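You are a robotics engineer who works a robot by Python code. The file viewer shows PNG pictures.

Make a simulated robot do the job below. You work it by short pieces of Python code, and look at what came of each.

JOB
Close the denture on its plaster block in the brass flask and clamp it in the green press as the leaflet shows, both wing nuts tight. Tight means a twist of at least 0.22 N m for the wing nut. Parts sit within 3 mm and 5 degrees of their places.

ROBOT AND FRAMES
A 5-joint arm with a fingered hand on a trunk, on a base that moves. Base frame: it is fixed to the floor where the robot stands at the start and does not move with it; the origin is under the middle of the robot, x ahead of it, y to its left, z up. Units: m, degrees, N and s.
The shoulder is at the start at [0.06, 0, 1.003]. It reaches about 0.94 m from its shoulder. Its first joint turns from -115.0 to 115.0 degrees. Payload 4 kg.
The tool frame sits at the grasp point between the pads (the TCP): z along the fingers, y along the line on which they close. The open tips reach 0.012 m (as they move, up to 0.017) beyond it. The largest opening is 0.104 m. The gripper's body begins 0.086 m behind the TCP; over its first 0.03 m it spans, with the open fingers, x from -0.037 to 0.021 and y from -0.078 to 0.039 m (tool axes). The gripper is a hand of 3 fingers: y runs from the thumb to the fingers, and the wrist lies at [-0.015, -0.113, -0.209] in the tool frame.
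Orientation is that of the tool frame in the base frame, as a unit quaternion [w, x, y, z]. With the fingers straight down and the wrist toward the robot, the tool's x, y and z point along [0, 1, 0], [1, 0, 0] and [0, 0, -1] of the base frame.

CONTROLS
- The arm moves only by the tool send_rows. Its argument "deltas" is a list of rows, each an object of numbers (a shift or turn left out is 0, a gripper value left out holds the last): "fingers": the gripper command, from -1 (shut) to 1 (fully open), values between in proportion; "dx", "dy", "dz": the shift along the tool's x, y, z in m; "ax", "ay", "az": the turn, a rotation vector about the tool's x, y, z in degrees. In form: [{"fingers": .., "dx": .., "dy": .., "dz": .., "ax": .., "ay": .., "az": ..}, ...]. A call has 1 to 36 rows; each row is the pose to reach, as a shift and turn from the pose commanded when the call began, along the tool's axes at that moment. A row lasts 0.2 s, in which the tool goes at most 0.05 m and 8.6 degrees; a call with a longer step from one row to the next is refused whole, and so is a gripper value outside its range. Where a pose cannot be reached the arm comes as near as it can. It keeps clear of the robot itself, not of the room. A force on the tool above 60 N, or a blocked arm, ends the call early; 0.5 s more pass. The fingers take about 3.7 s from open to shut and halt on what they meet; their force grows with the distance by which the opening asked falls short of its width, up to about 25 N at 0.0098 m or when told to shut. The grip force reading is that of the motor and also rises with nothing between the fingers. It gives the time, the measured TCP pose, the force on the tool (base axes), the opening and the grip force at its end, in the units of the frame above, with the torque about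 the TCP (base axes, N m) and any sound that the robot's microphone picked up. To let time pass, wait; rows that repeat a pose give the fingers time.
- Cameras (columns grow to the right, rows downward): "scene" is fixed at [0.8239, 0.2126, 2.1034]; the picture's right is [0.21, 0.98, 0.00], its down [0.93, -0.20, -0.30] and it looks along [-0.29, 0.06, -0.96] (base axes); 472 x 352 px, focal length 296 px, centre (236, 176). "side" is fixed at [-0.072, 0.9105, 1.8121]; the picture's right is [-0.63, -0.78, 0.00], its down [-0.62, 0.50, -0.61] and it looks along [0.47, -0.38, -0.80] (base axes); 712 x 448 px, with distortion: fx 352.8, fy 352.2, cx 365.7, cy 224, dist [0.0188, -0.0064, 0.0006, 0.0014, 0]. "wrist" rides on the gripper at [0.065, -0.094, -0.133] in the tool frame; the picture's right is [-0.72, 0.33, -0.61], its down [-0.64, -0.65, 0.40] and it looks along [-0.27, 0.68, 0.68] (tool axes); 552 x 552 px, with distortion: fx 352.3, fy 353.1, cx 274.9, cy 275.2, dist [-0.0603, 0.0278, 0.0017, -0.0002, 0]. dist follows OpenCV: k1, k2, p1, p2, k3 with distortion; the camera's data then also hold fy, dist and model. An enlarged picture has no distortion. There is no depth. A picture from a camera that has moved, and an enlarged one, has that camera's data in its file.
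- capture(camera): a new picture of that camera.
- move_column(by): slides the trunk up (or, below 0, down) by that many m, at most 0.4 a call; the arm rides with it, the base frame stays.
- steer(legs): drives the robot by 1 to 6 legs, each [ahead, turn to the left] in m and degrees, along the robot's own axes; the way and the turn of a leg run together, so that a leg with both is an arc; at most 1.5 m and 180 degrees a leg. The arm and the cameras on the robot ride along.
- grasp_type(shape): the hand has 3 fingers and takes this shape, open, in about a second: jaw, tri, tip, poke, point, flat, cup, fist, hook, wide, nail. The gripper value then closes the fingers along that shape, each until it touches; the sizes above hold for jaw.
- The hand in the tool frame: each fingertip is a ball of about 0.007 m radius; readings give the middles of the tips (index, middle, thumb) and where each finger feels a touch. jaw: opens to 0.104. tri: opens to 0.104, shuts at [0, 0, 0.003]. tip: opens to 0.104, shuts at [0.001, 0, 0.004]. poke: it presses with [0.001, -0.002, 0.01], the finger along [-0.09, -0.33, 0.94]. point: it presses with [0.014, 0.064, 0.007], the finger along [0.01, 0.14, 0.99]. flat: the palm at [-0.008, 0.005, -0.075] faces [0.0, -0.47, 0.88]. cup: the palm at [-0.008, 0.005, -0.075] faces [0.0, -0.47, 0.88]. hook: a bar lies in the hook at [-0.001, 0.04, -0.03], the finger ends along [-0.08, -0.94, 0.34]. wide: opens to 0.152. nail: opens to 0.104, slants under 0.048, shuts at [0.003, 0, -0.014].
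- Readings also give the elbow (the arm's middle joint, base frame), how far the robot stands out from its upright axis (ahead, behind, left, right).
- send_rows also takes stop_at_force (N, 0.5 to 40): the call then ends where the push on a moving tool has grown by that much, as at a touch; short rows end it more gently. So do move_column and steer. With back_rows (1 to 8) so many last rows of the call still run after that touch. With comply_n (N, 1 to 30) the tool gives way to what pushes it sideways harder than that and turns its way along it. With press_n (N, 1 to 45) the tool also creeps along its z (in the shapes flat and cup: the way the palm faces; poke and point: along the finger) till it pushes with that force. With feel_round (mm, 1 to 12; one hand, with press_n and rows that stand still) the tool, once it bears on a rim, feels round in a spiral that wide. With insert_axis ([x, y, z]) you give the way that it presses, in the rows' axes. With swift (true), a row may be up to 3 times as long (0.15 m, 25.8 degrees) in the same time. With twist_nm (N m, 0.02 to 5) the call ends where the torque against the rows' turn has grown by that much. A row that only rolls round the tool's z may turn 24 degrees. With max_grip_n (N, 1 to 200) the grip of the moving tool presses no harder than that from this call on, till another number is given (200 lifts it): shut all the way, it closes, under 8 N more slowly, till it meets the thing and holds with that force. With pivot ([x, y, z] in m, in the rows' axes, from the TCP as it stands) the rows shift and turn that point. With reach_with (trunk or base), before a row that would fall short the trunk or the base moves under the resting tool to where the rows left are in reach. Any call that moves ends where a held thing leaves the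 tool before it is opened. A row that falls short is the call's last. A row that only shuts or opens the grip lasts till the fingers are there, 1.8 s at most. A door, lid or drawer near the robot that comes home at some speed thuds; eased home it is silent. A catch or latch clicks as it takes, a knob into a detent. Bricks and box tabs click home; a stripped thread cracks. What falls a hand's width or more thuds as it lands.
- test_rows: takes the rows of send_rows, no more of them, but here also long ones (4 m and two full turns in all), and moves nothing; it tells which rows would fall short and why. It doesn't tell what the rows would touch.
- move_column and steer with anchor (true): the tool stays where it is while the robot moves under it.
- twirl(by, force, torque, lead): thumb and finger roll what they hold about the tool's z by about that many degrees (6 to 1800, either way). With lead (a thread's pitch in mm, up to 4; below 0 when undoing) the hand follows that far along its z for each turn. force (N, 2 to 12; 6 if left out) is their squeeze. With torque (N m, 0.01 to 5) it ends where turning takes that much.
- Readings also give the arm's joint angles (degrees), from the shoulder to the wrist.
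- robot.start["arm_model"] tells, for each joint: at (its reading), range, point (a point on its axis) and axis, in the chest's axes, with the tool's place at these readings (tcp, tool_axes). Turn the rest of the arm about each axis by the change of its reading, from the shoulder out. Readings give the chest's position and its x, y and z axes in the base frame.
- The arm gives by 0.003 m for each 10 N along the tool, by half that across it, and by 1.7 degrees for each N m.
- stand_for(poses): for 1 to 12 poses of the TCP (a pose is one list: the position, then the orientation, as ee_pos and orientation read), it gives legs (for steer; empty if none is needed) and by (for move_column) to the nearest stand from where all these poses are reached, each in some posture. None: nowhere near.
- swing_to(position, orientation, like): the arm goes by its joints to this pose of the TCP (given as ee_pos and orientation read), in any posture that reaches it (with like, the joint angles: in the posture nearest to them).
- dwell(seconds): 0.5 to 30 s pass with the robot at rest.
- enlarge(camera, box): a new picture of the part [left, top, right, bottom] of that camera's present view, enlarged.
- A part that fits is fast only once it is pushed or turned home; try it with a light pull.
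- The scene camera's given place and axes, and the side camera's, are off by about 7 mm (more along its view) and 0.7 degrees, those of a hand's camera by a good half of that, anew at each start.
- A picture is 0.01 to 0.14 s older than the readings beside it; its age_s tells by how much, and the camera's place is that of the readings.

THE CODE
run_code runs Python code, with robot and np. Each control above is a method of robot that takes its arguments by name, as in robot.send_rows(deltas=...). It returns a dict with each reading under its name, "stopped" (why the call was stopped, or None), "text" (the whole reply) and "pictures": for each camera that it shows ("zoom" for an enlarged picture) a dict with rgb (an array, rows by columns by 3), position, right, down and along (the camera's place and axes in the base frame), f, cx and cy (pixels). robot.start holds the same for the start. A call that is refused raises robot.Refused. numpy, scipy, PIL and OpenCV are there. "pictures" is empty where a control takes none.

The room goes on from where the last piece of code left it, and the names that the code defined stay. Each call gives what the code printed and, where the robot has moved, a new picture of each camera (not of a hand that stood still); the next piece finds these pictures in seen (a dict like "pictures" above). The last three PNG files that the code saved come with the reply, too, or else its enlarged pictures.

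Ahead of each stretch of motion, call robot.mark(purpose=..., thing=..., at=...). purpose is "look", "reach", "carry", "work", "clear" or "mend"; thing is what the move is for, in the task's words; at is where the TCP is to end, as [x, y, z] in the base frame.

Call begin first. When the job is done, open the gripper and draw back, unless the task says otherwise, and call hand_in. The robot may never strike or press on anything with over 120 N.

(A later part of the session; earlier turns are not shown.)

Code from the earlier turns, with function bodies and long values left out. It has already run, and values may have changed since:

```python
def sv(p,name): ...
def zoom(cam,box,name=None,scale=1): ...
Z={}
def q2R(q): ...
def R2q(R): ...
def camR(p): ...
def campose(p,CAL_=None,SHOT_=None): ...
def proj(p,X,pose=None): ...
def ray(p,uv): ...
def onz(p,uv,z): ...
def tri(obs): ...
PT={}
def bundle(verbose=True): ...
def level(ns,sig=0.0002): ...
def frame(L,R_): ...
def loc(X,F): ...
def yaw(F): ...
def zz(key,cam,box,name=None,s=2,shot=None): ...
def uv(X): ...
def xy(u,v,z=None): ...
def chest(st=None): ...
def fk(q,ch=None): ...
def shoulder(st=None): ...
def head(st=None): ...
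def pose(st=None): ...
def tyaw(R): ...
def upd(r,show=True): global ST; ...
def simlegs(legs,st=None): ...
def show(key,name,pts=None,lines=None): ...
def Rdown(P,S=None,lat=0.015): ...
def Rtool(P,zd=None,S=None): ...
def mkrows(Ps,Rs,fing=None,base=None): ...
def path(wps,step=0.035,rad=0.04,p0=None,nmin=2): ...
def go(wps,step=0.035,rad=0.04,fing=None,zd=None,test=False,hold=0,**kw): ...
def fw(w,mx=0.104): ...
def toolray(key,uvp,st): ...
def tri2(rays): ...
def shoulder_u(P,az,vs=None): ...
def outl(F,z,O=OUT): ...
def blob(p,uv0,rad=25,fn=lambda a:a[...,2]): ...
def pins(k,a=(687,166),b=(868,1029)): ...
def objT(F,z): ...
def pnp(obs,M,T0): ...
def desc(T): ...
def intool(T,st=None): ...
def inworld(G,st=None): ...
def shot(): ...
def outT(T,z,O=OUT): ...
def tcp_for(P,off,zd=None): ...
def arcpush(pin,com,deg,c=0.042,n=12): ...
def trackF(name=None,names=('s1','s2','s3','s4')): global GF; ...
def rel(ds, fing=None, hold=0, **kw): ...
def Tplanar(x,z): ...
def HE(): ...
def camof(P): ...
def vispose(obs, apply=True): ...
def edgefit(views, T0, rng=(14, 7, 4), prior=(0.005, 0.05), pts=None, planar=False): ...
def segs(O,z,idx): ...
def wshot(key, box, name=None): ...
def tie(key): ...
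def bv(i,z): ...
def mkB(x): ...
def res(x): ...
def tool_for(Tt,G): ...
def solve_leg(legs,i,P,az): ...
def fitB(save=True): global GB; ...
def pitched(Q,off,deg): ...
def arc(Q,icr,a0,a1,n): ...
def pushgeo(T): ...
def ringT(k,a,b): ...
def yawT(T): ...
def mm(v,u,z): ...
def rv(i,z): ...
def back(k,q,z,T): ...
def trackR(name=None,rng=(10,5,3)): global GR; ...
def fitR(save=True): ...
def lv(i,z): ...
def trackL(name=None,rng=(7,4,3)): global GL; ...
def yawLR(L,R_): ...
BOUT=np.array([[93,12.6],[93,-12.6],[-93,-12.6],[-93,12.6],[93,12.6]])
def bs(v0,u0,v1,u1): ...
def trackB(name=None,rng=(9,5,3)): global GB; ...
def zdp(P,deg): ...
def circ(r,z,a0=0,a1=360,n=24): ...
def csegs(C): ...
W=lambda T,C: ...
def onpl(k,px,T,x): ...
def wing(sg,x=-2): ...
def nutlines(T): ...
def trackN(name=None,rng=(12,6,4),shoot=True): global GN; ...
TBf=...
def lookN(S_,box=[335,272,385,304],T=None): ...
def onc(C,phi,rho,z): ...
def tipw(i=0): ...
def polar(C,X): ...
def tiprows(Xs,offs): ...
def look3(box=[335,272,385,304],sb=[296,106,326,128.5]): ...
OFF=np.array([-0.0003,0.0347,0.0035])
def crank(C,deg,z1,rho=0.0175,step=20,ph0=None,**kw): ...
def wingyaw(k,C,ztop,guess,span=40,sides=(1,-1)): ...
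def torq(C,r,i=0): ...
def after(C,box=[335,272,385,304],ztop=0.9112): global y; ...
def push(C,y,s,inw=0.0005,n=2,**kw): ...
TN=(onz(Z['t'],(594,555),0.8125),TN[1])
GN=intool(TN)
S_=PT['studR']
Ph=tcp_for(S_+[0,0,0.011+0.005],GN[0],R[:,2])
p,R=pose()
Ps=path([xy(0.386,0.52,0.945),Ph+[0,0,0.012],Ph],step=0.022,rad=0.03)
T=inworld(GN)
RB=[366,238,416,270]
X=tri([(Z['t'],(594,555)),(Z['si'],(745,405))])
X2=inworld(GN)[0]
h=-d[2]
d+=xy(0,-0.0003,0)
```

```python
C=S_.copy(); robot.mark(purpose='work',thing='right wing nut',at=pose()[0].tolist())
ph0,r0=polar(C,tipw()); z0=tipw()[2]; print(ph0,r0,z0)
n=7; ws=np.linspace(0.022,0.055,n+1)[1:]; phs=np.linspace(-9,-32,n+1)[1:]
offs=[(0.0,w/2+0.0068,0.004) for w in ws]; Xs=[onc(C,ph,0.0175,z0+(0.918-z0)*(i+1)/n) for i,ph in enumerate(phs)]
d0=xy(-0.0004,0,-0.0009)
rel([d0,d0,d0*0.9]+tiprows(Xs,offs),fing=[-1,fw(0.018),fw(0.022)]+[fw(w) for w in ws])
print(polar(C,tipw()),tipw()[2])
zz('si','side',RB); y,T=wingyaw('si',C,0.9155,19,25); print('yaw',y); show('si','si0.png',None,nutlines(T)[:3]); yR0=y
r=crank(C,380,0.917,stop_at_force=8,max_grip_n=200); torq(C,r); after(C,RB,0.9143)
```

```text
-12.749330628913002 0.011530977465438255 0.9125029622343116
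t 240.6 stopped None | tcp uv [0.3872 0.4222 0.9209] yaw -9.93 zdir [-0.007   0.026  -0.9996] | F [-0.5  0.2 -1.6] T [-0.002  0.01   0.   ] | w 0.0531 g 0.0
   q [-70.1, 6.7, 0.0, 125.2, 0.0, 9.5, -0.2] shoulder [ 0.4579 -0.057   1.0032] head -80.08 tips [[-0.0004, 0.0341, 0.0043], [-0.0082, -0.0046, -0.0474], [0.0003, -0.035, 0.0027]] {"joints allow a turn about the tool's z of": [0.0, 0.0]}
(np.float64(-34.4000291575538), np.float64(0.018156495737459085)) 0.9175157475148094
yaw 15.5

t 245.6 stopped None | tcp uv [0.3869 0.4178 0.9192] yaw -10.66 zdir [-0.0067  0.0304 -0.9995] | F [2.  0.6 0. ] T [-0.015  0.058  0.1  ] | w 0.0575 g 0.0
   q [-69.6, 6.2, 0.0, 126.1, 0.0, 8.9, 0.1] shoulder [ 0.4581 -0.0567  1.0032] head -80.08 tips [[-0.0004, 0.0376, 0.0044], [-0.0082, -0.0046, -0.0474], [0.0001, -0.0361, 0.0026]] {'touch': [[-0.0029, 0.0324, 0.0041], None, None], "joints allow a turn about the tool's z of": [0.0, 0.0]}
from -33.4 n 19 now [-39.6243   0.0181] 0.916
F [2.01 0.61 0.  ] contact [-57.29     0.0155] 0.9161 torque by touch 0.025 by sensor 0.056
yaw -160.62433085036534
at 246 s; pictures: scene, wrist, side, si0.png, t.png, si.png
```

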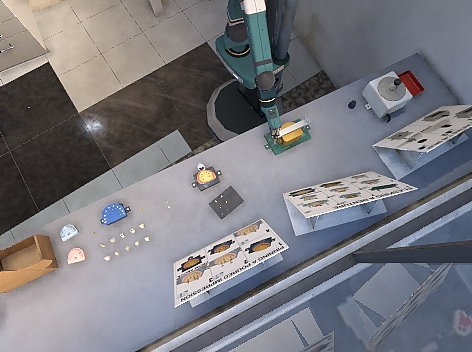

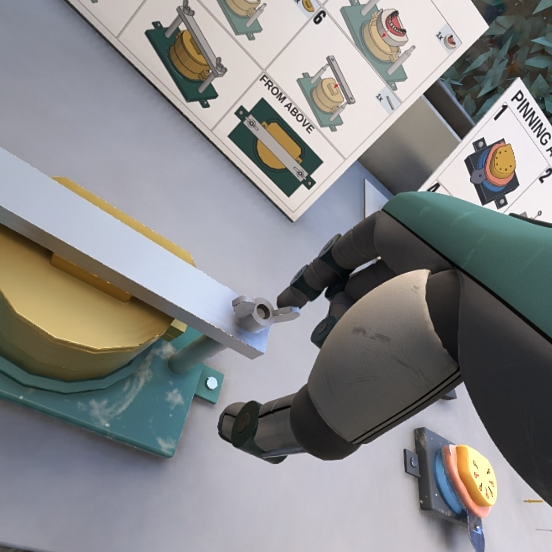

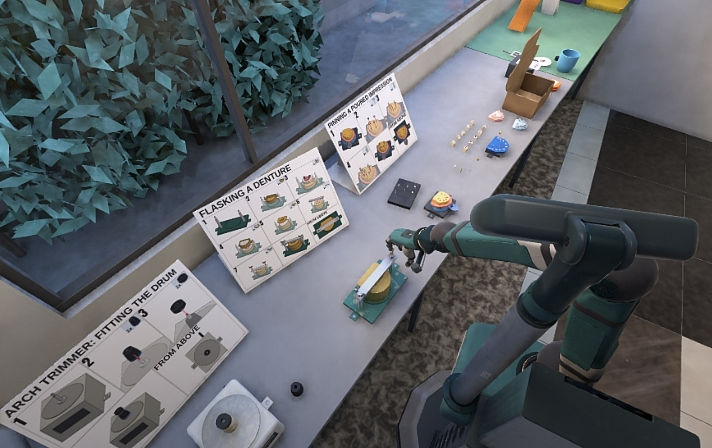

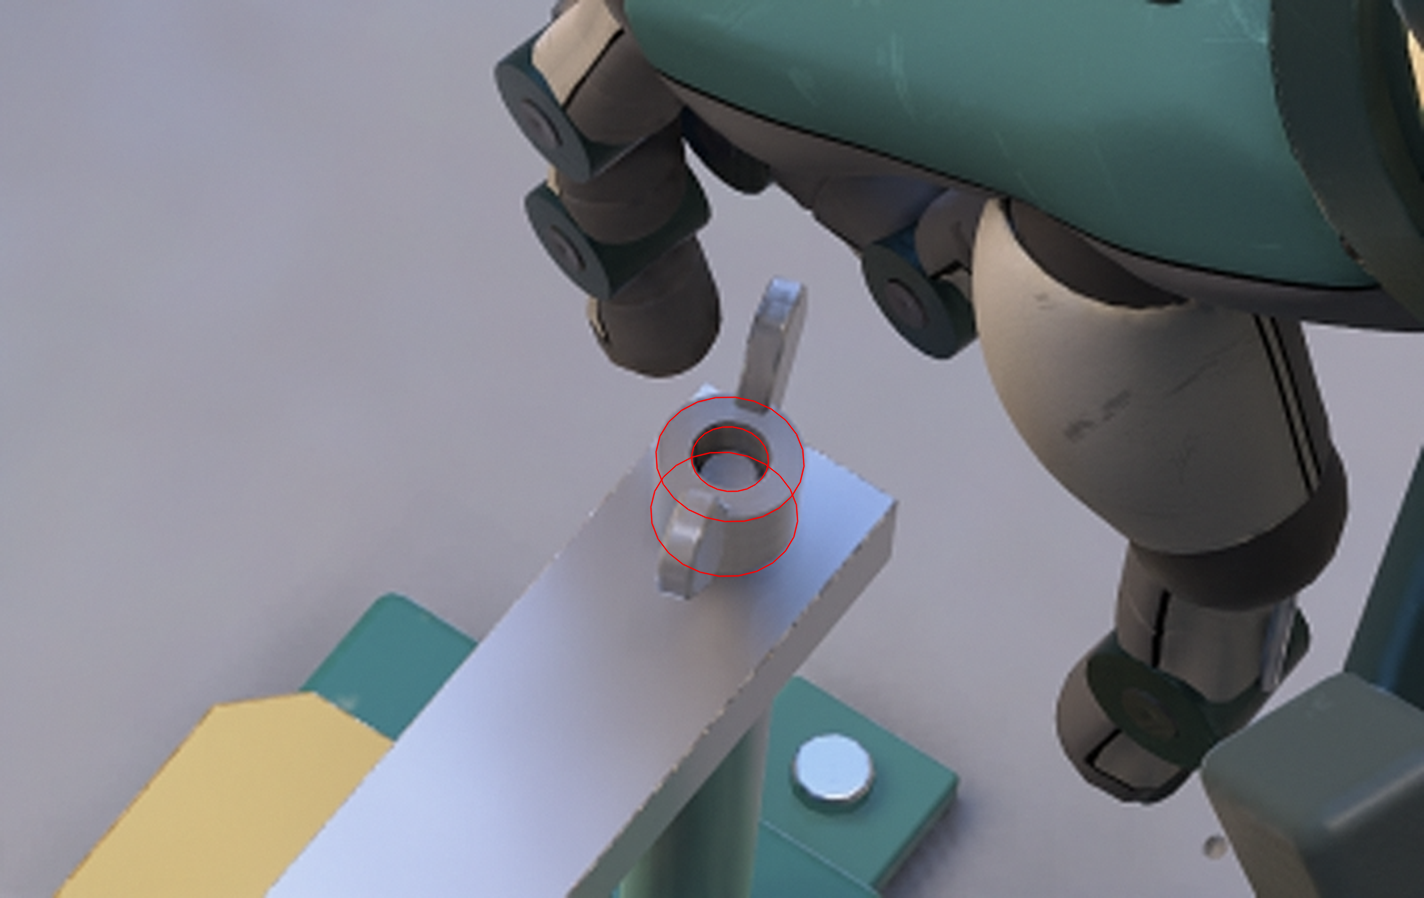

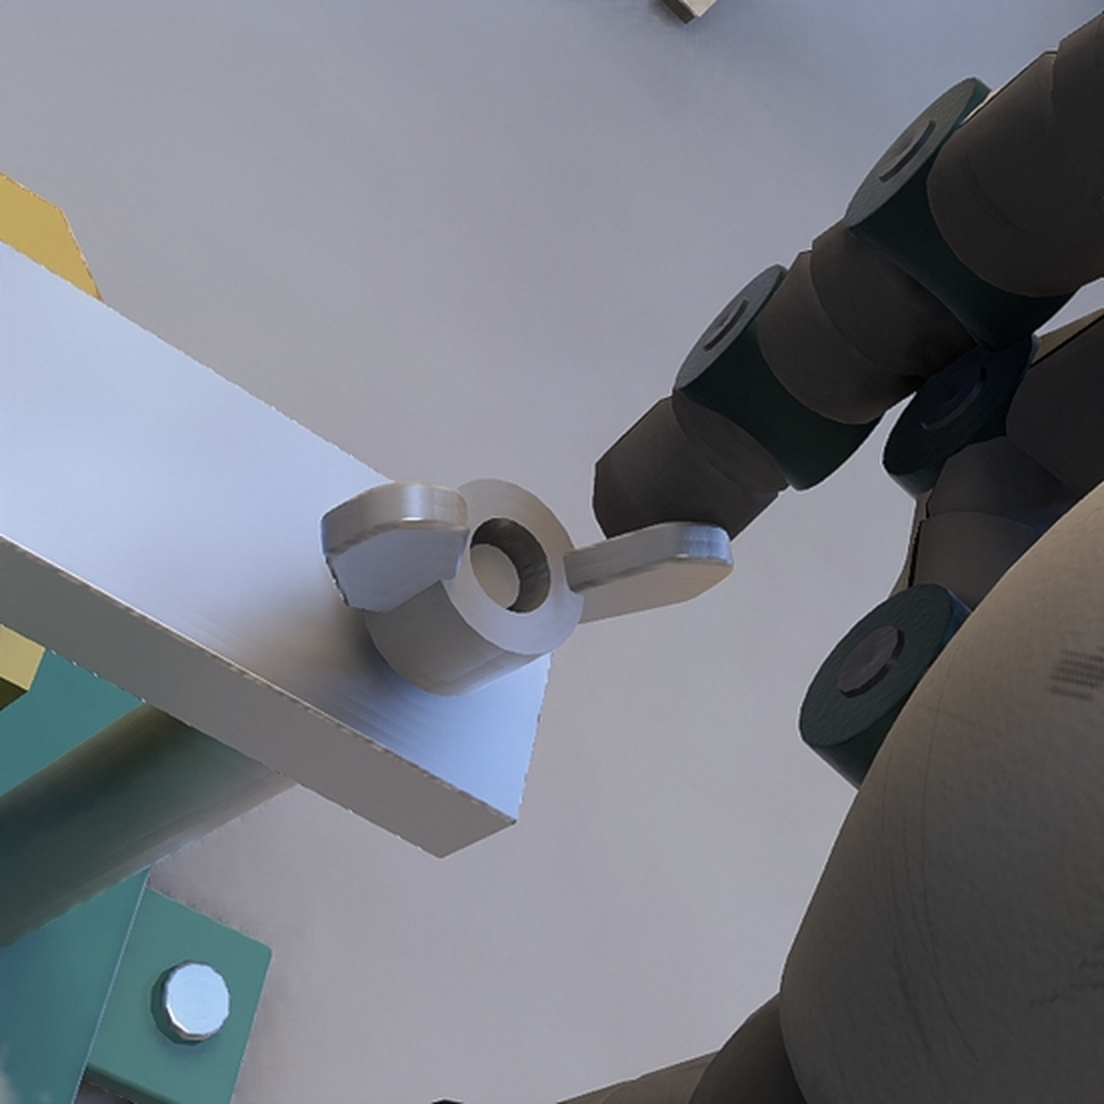

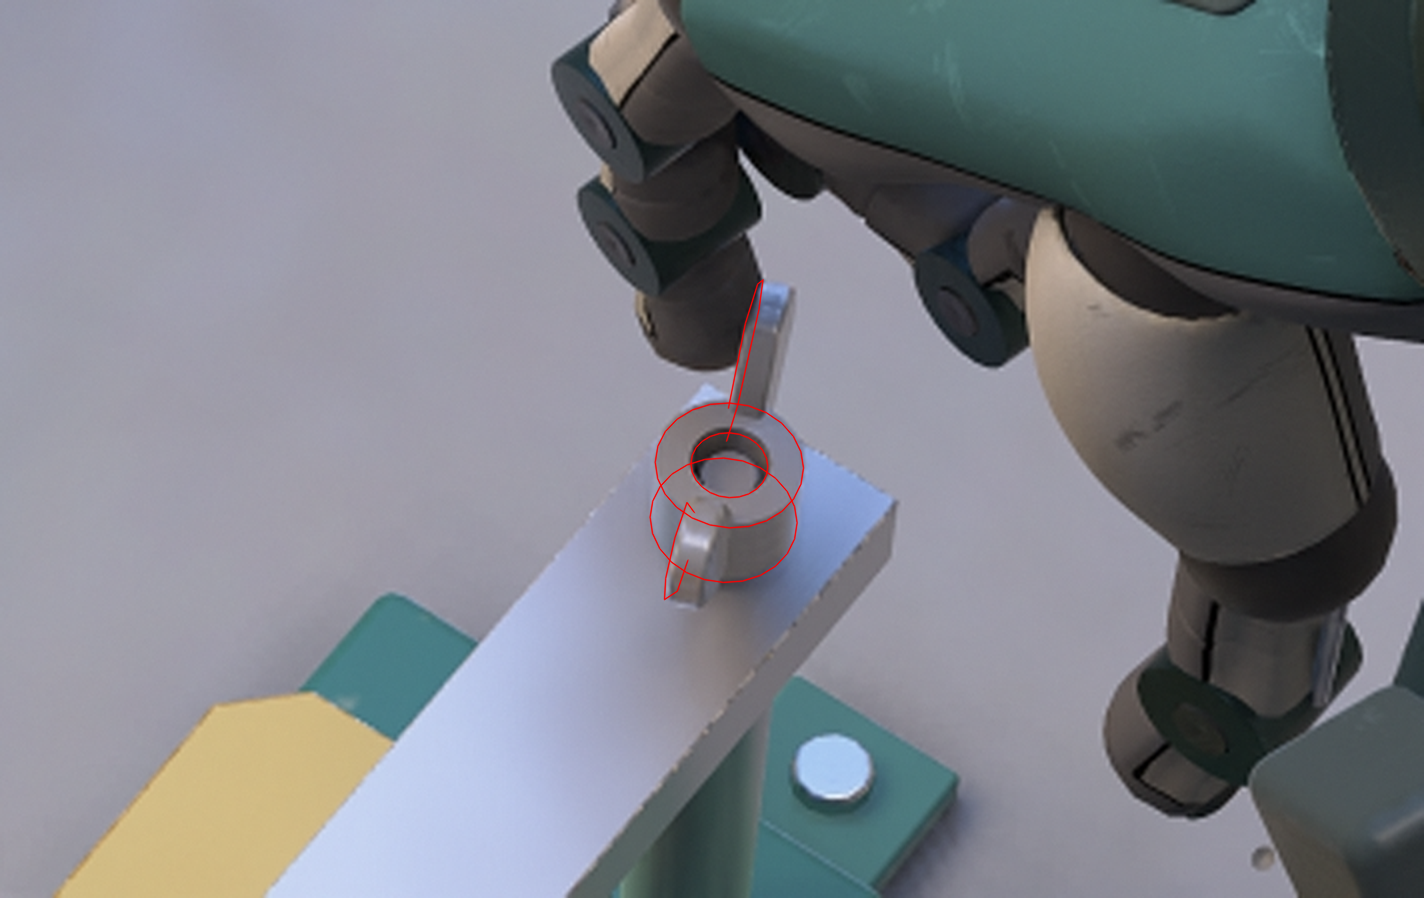

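```python
CM={'ph':-53.4,'rho':0.0175,'z':0.917}
def crank2(deg,z1,rho=0.0175,step=24,**kw):
    n=int(np.ceil(deg/step)); f=(np.arange(n+1))/n
    Xs=[onc(C,CM['ph']-deg*t,CM['rho']+(rho-CM['rho'])*min(1,t*2),CM['z']+(z1-CM['z'])*t) for t in f]
    D=tiprows(Xs,[OFF]*(n+1)); r=rel([d-D[0] for d in D[1:]],**kw); CM.update(ph=(CM['ph']-deg+180)%360-180,rho=rho,z=z1)
    print('cmd',CM,'now',np.round(polar(C,tipw()),4),tipw()[2].round(4)); torq(C,r); return r
r=crank2(720,0.9155,stop_at_force=8)
if r['stopped'] is None: r=crank2(384,0.9148,stop_at_force=8)
after(C,RB,0.911)
```

```text
t 255.0 stopped None | tcp uv [0.3853 0.4176 0.9187] yaw -10.49 zdir [-0.0066  0.0304 -0.9995] | F [1.4 1.5 0.3] T [-0.002  0.01   0.07 ] | w 0.0572 g 0.0
   q [-69.7, 6.4, 0.0, 126.3, 0.0, 8.5, 0.0] shoulder [ 0.458  -0.0566  1.0032] head -80.08 tips [[0.0, 0.0356, 0.0034], [-0.0082, -0.0046, -0.0474], [0.0001, -0.0361, 0.0026]] {'touch': [[-0.0029, 0.0325, 0.0044], None, None], "joints allow a turn about the tool's z of": [0.0, 0.0]}
cmd {'ph': -53.39999999999998, 'rho': 0.0175, 'z': 0.9155} now [-46.0179   0.0171] 0.9164
F [1.38 1.48 0.3 ] contact [-60.3014   0.0168] 0.9153 torque by touch 0.033 by sensor 0.047
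t 260.0 stopped None | tcp uv [0.3842 0.4109 0.9165] yaw -10.66 zdir [-0.0084  0.0315 -0.9995] | F [ 0.7  2.2 -0.3] T [-0.024  0.015  0.03 ] | w 0.0583 g 0.1
   q [-69.2, 5.5, 0.0, 127.5, 0.0, 8.2, -0.2] shoulder [ 0.458  -0.0565  1.0032] head -80.08 tips [[0.0002, 0.0368, 0.0037], [-0.0082, -0.0046, -0.0474], [0.0001, -0.0361, 0.0026]] {'touch': [[-0.0005, 0.0327, 0.0033], None, None], "joints allow a turn about the tool's z of": [0.0, 0.0]}
cmd {'ph': -77.39999999999998, 'rho': 0.0175, 'z': 0.9148} now [-64.6757   0.015 ] 0.914
F [ 0.67  2.23 -0.3 ] contact [-80.5785   0.0136] 0.9143 torque by touch 0.032 by sensor 0.025
yaw -179.1757399937227
at 260 s; pictures: scene, wrist, side, t.png, si.png
```

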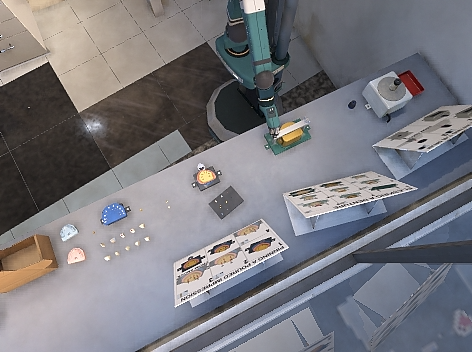

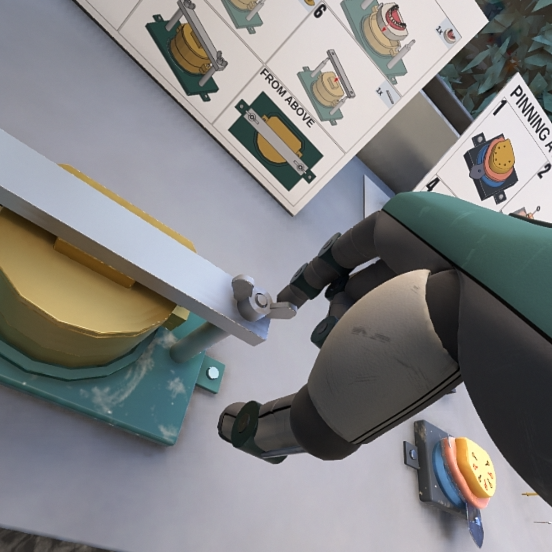

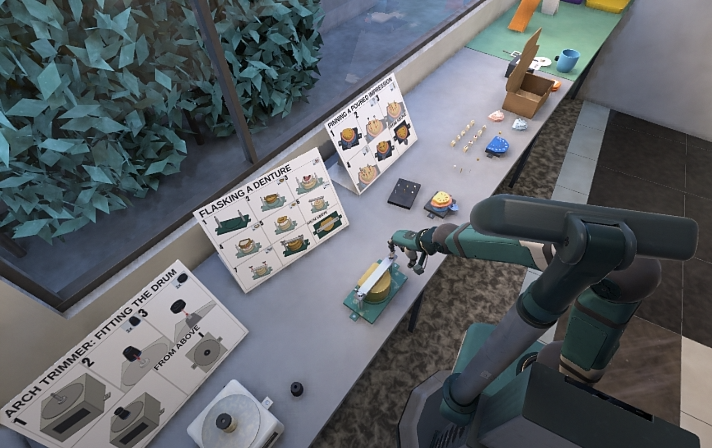

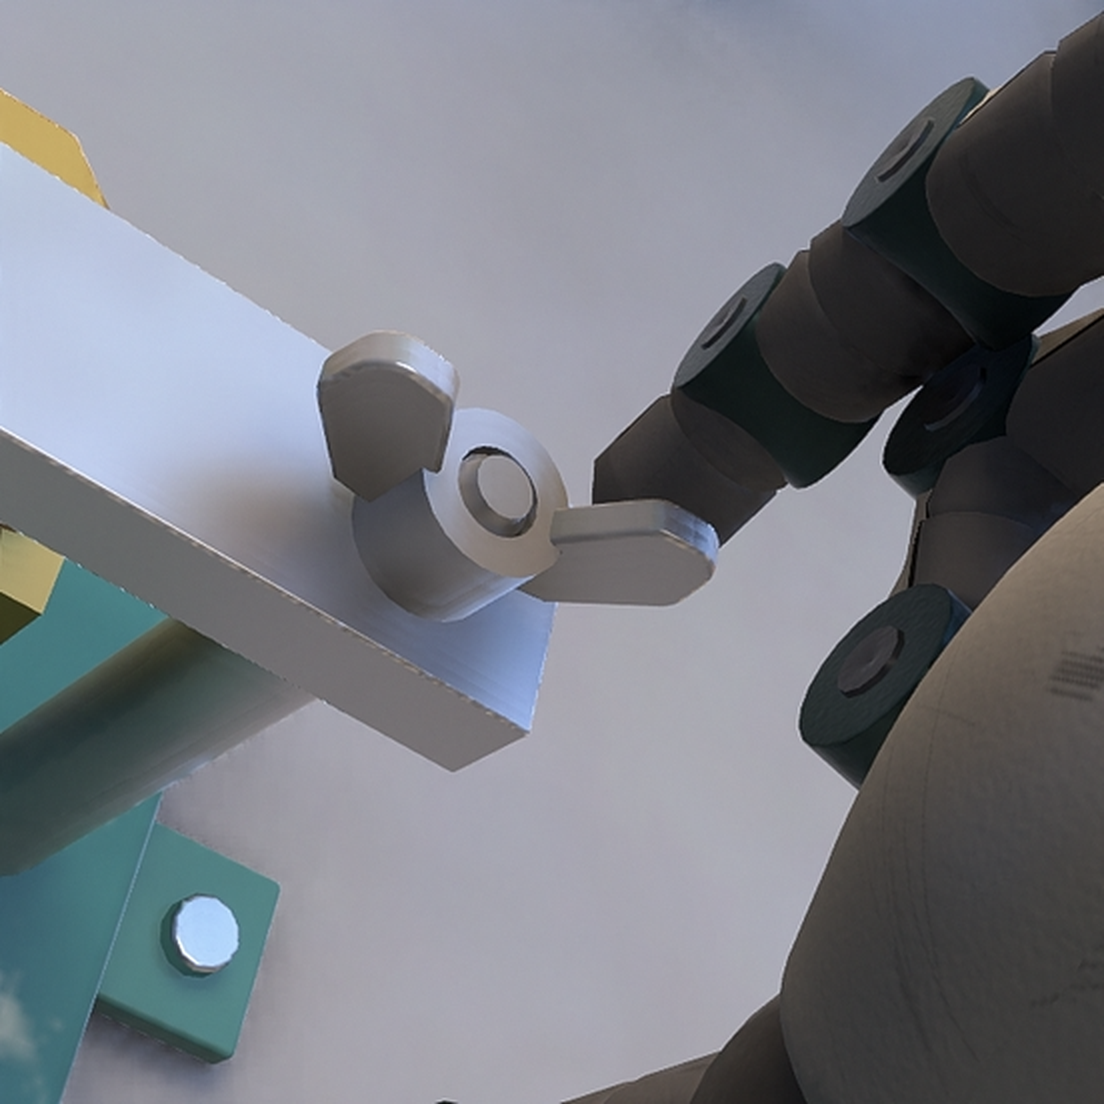

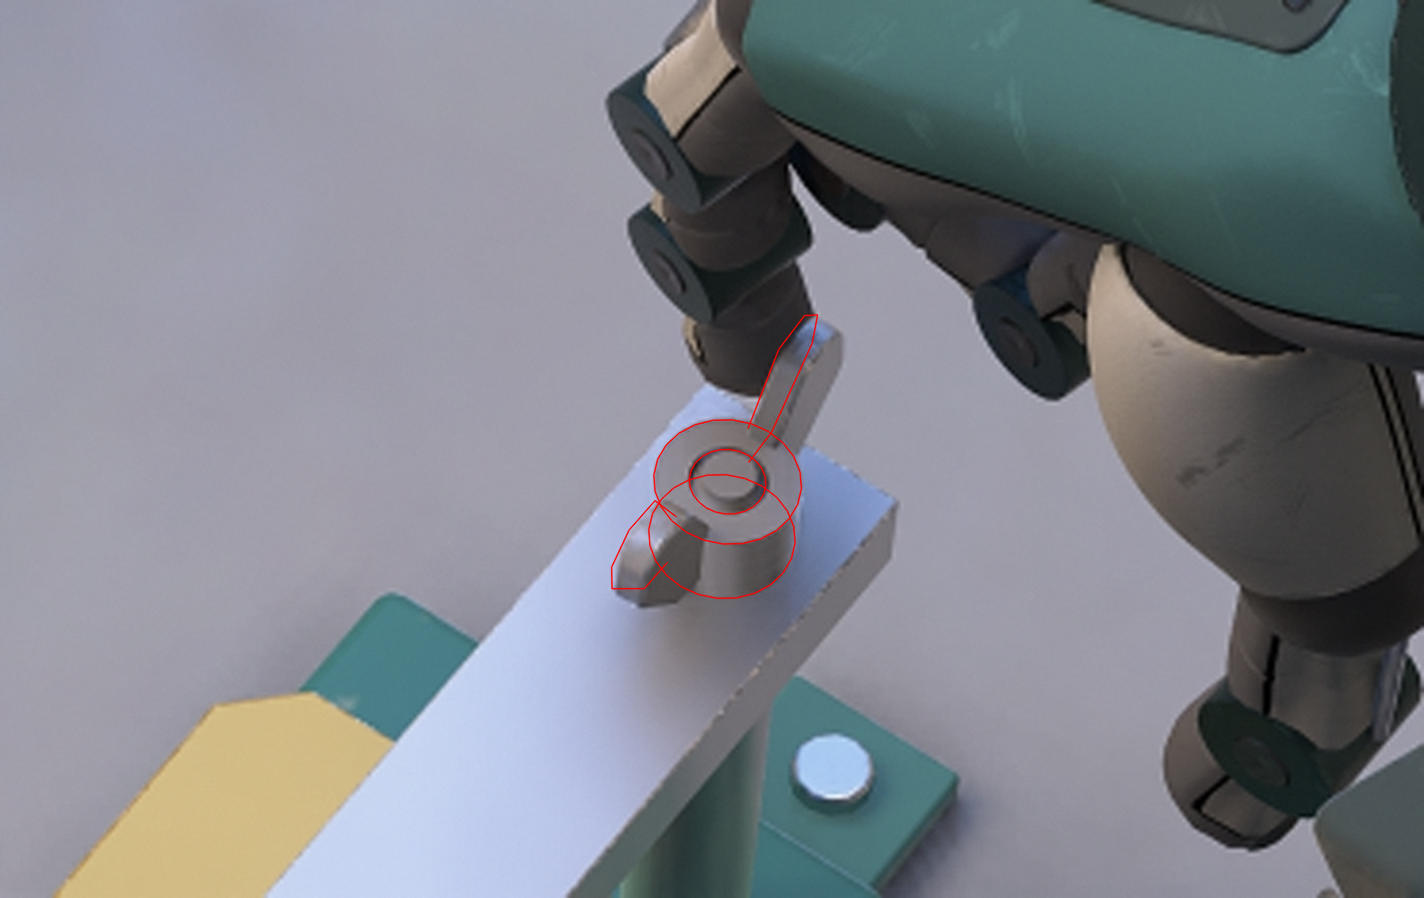

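```python
r=crank2(112,0.915,rho=0.0178,step=8,hold=3,stop_at_force=17); after(C,RB,0.9107)
```

```text
t 263.0 stopped stopped in row 13: the force on the tool changed by as much as was asked; the commanded pose now lies on the row's line, as far along as the tool got | tcp uv [0.385  0.3988 0.9174] yaw -11.23 zdir [-0.0019  0.0343 -0.9994] | F [-9.2 15.  -3.6] T [ 0.063 -0.005 -0.18 ] | w 0.0574 g 0.1
   q [-69.2, 3.1, 0.0, 130.3, 0.0, 7.3, 0.4] shoulder [ 0.4574 -0.0567  1.0032] head -80.08 tips [[-0.0001, 0.0365, 0.0035], [-0.0082, -0.0046, -0.0474], [0.0001, -0.0361, 0.0026]] {'touch': [[0.0016, 0.0328, 0.0042], None, None], "joints allow a turn about the tool's z of": [0.0, 0.0], 'stopped in row 13': "the force on the tool changed by as much as was asked; the commanded pose now lies on the row's line, as far along as the tool got"}
cmd {'ph': 170.60000000000002, 'rho': 0.0178, 'z': 0.915} now [-114.953     0.0147] 0.9151
F [-9.24 15.   -3.6 ] contact [-130.9158    0.0144] 0.9143 torque by touch 0.251 by sensor 0.300
yaw -227.45298220320632
at 263 s; pictures: scene, wrist, side, t.png, si.png
```

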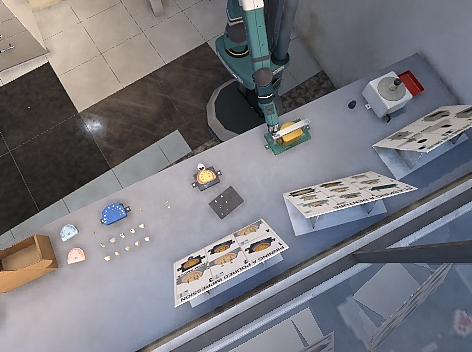

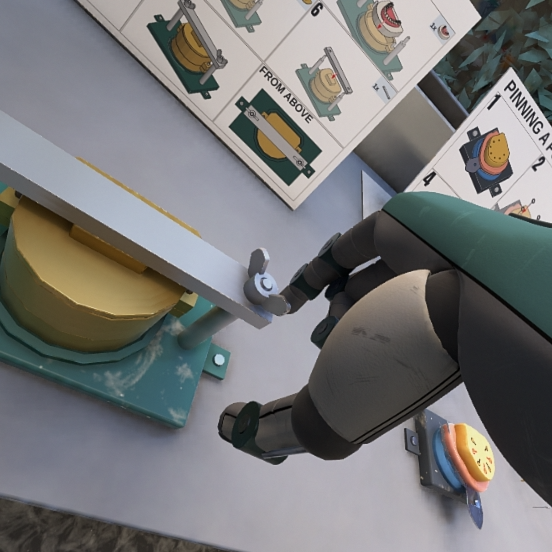

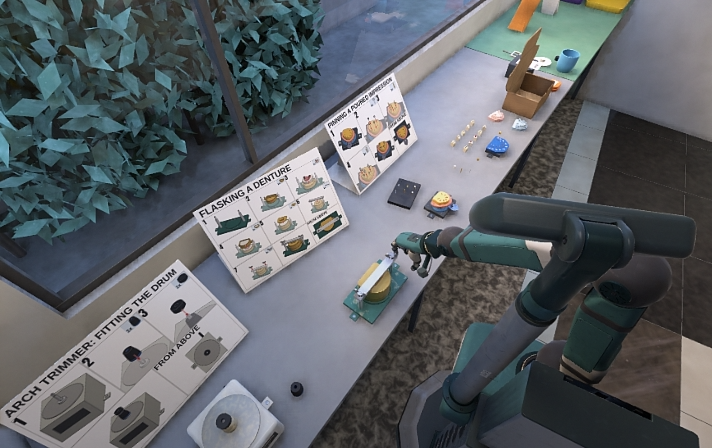

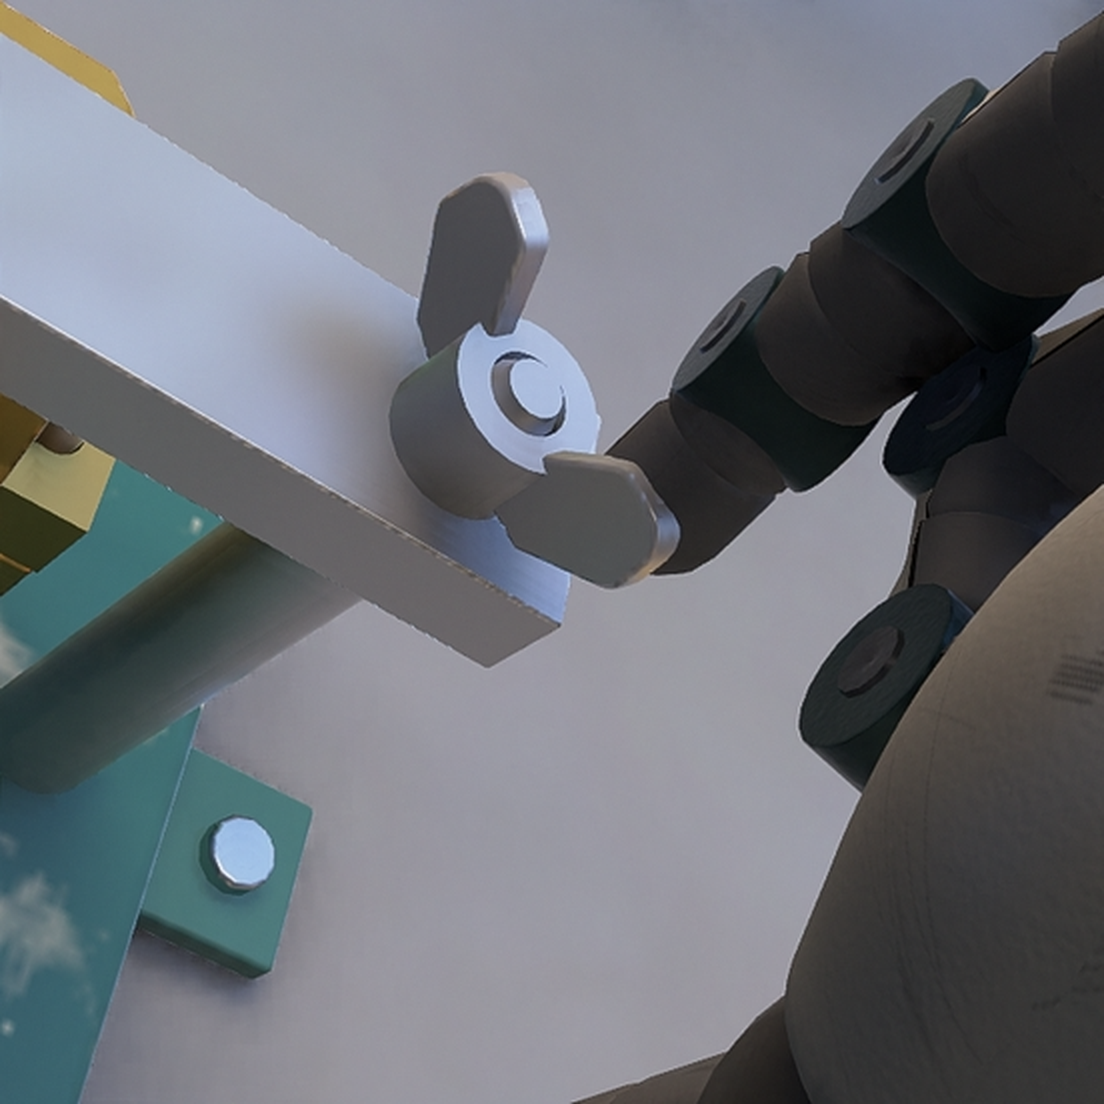

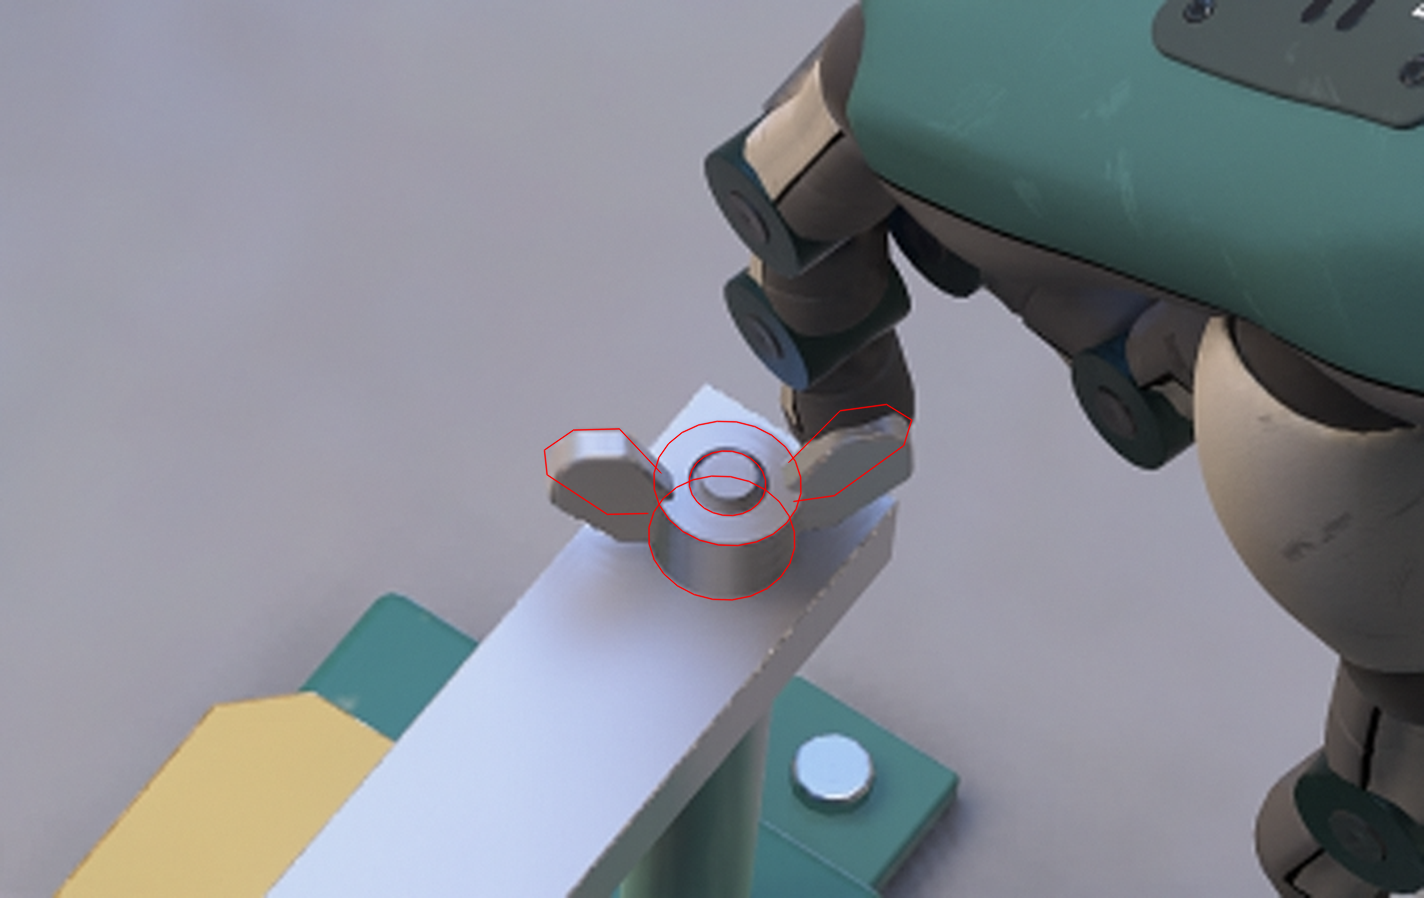

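```python
print('stud by wrist',uv(onz(Z['t'],(535,388),0.9115)-C))
r=push(C,y,0.004,-0.0008,n=3,hold=4); torq(C,r); after(C,RB,0.9107); print(r['text'][:400])
```

```text
stud by wrist [-0.0007  0.0008 -0.0001]
t 264.7 stopped None | tcp uv [0.3849 0.396  0.9166] yaw -11.23 zdir [-0.0015  0.0388 -0.9992] | F [-12.2  20.1  -2.6] T [ 0.046 -0.019 -0.3  ] | w 0.0573 g 0.1
   q [-69.2, 2.7, 0.0, 130.9, 0.0, 7.0, 0.6] shoulder [ 0.4571 -0.0562  1.0032] head -80.09 tips [[-0.0001, 0.0365, 0.0035], [-0.0082, -0.0046, -0.0474], [0.0002, -0.0352, 0.0033]] {'mean force': [21.7, -5.45, -2.84], 'touch': [[0.003, 0.0334, 0.004], None, None], "joints allow a turn about the tool's z of": [0.0, 0.0]}
F [-10.59  19.71  -2.84] contact [-139.4121    0.015 ] 0.9139 torque by touch 0.313 by sensor 0.298
yaw -230.83322173294056

time: 264.7
ee_pos: [0.2899, 0.47, 0.9166]
orientation: [0.011, 0.689, 0.725, 0.016]
wrist_force: [22.5, -6.9, -2.6]
mean force: [21.7, -5.45, -2.84]
torque: [-0.03, 0.04, -0.3]
width: 0.0573
grasp_force: 0.1
shape: tip
fingertips: [[-0.0001, 0.0365, 0.0035], [-0.0082, -0.0046, -0.0474], [0.0002, -0.0352, 0.0033]]
touch: [[0.003, 0.0334, 0.004], -, -]
joint angles: [-69.2, 2.7, 0.0, 130.9, 0.0, 7.
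at 265 s; pictures: scene, wrist, side, t.png, si.png
```

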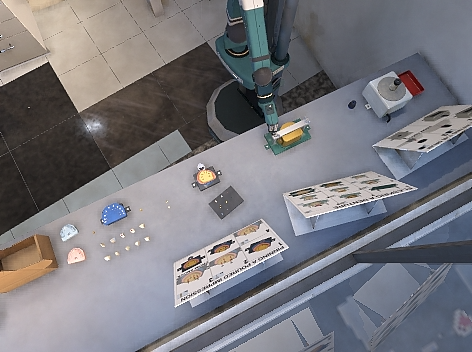

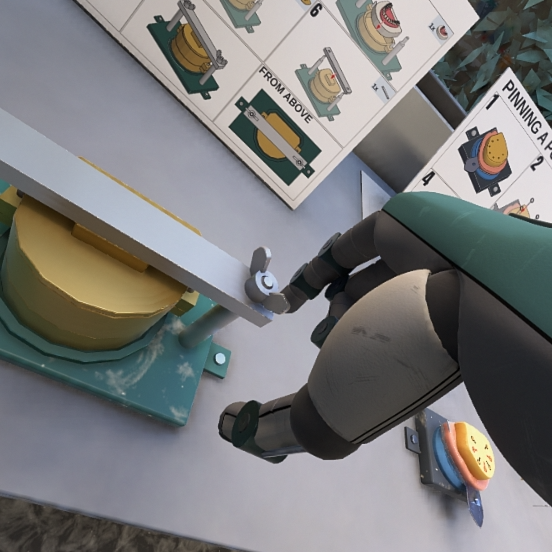

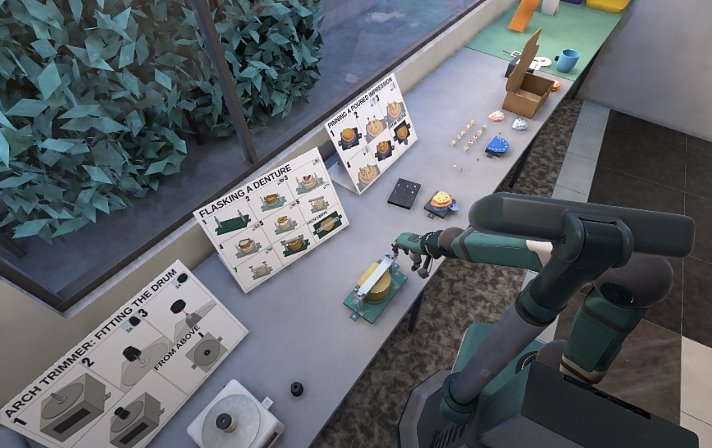

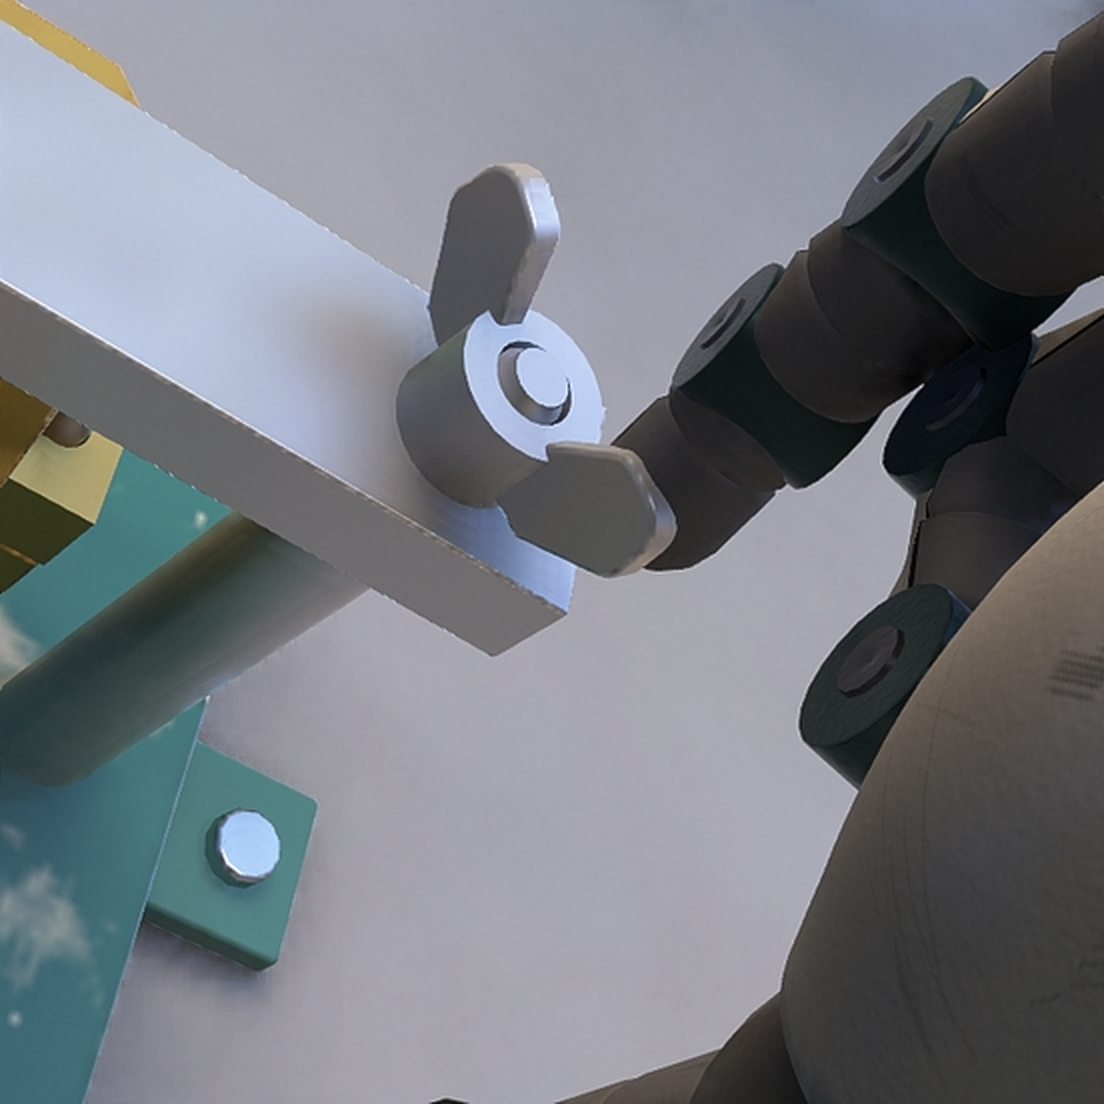

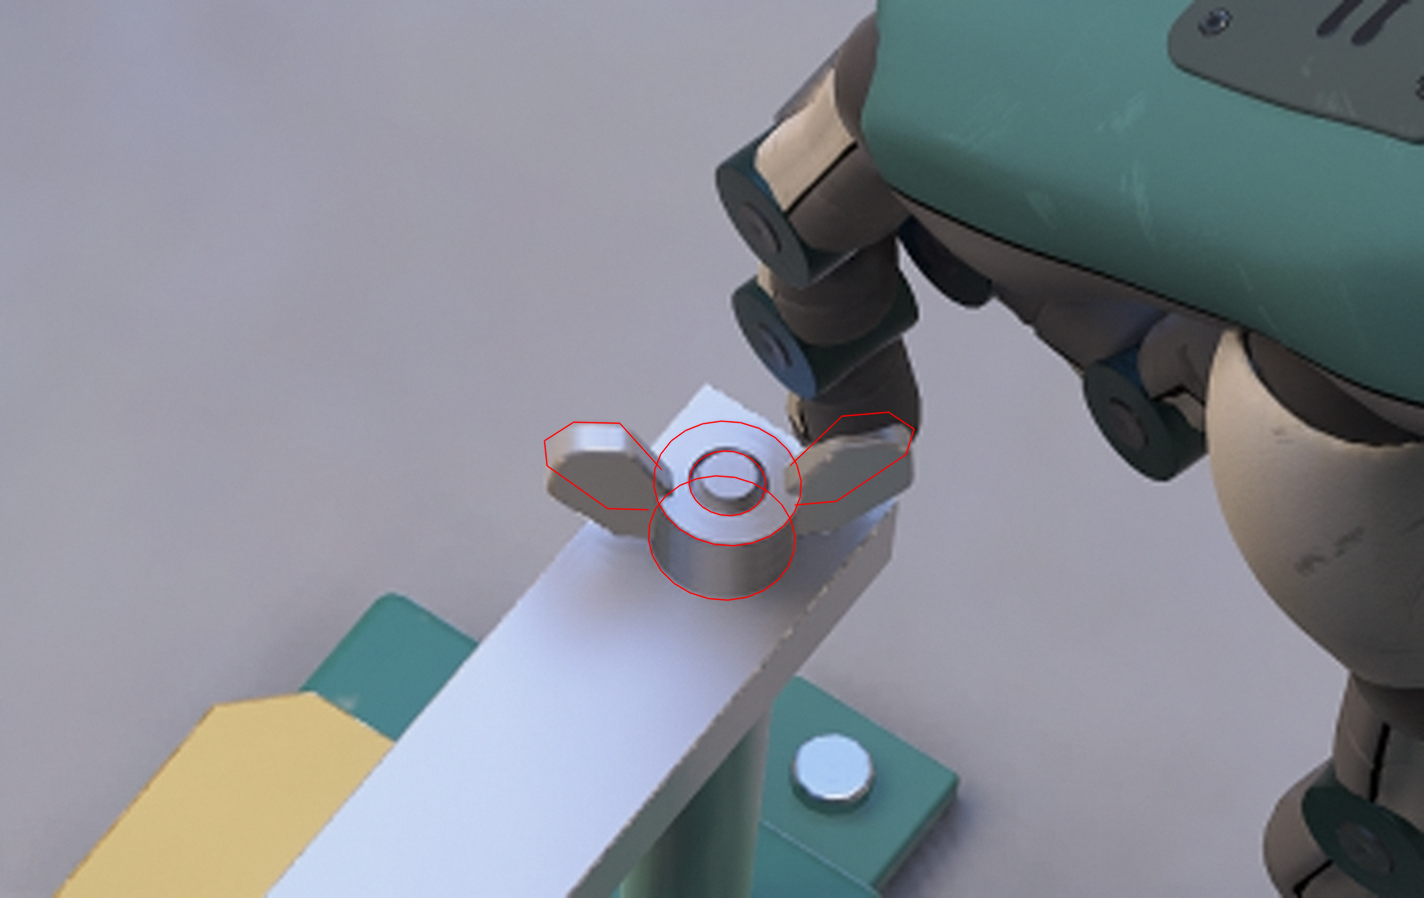

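```python
r=push(C,y,0.0018,0.0005,n=2,hold=3); torq(C,r); zz('si','side',RB); yR,T=wingyaw('si',C,0.9107,y,20); print('yaw',yR)
a=np.radians(yR+90); et=xy(-np.cos(a),np.sin(a),0); p,R=pose()
Pe=xy(0.36,0.31,1.04)
robot.mark(purpose='clear',thing='right wing nut',at=Pe.tolist())
rel([-et*0.006,-et*0.013,-et*0.019+[0,0,0.003],-et*0.022+[0,0,0.015],-et*0.023+[0,0,0.032]])
go([Pe],step=0.03,fing=1,test=True)
```

```text
t 266.0 stopped None | tcp uv [0.3862 0.3956 0.9174] yaw -10.99 zdir [-0.0031  0.0399 -0.9992] | F [-12.4  21.4  -4.6] T [ 0.075  0.029 -0.32 ] | w 0.0571 g 0.1
   q [-69.3, 2.5, 0.0, 131.1, 0.0, 6.9, 0.2] shoulder [ 0.4577 -0.055   1.0034] head -80.10 tips [[-0.0001, 0.0365, 0.0035], [-0.0082, -0.0046, -0.0474], [0.0002, -0.0352, 0.0033]] {'mean force': [23.23, -7.8, -4.65], 'touch': [[0.0021, 0.0336, 0.0045], None, None], "joints allow a turn about the tool's z of": [0.0, 0.0]}
F [-13.24  20.62  -4.65] contact [-141.5862    0.015 ] 0.9142 torque by touch 0.348 by sensor 0.382
yaw -234.83322173294056
t 267.5 stopped None | tcp uv [0.3758 0.4013 0.9498] yaw -12.20 zdir [-0.0056  0.0364 -0.9993] | F [ 0.3 -0.   0. ] T [0.007 0.012 0.01 ] | w 0.0533 g 0.1
   q [-68.0, 0.9, 0.0, 126.7, 0.0, 13.1, 0.2] shoulder [ 0.4582 -0.0581  1.0025] head -80.08 tips [[-0.0007, 0.0344, 0.004], [-0.0082, -0.0046, -0.0474], [0.0006, -0.0362, 0.0028]] {"joints allow a turn about the tool's z of": [0.0, 0.0]}
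6 would fall short: row 6 (row 6: joint 2 at its end (1 is at the shoulder); short by 0.01 m and 0.0 degrees; the last pose is in reach with the trunk moved by 0.05 m; with reach_with the robot looks for a place from which the rows are in reach)
fingertips at the last pose, as now bent (base frame): [[0.248, 0.422, 1.036], [0.209, 0.415, 1.087], [0.178, 0.426, 1.037]]
at 267 s; pictures: scene, wrist, side, 403_zoom.png
```

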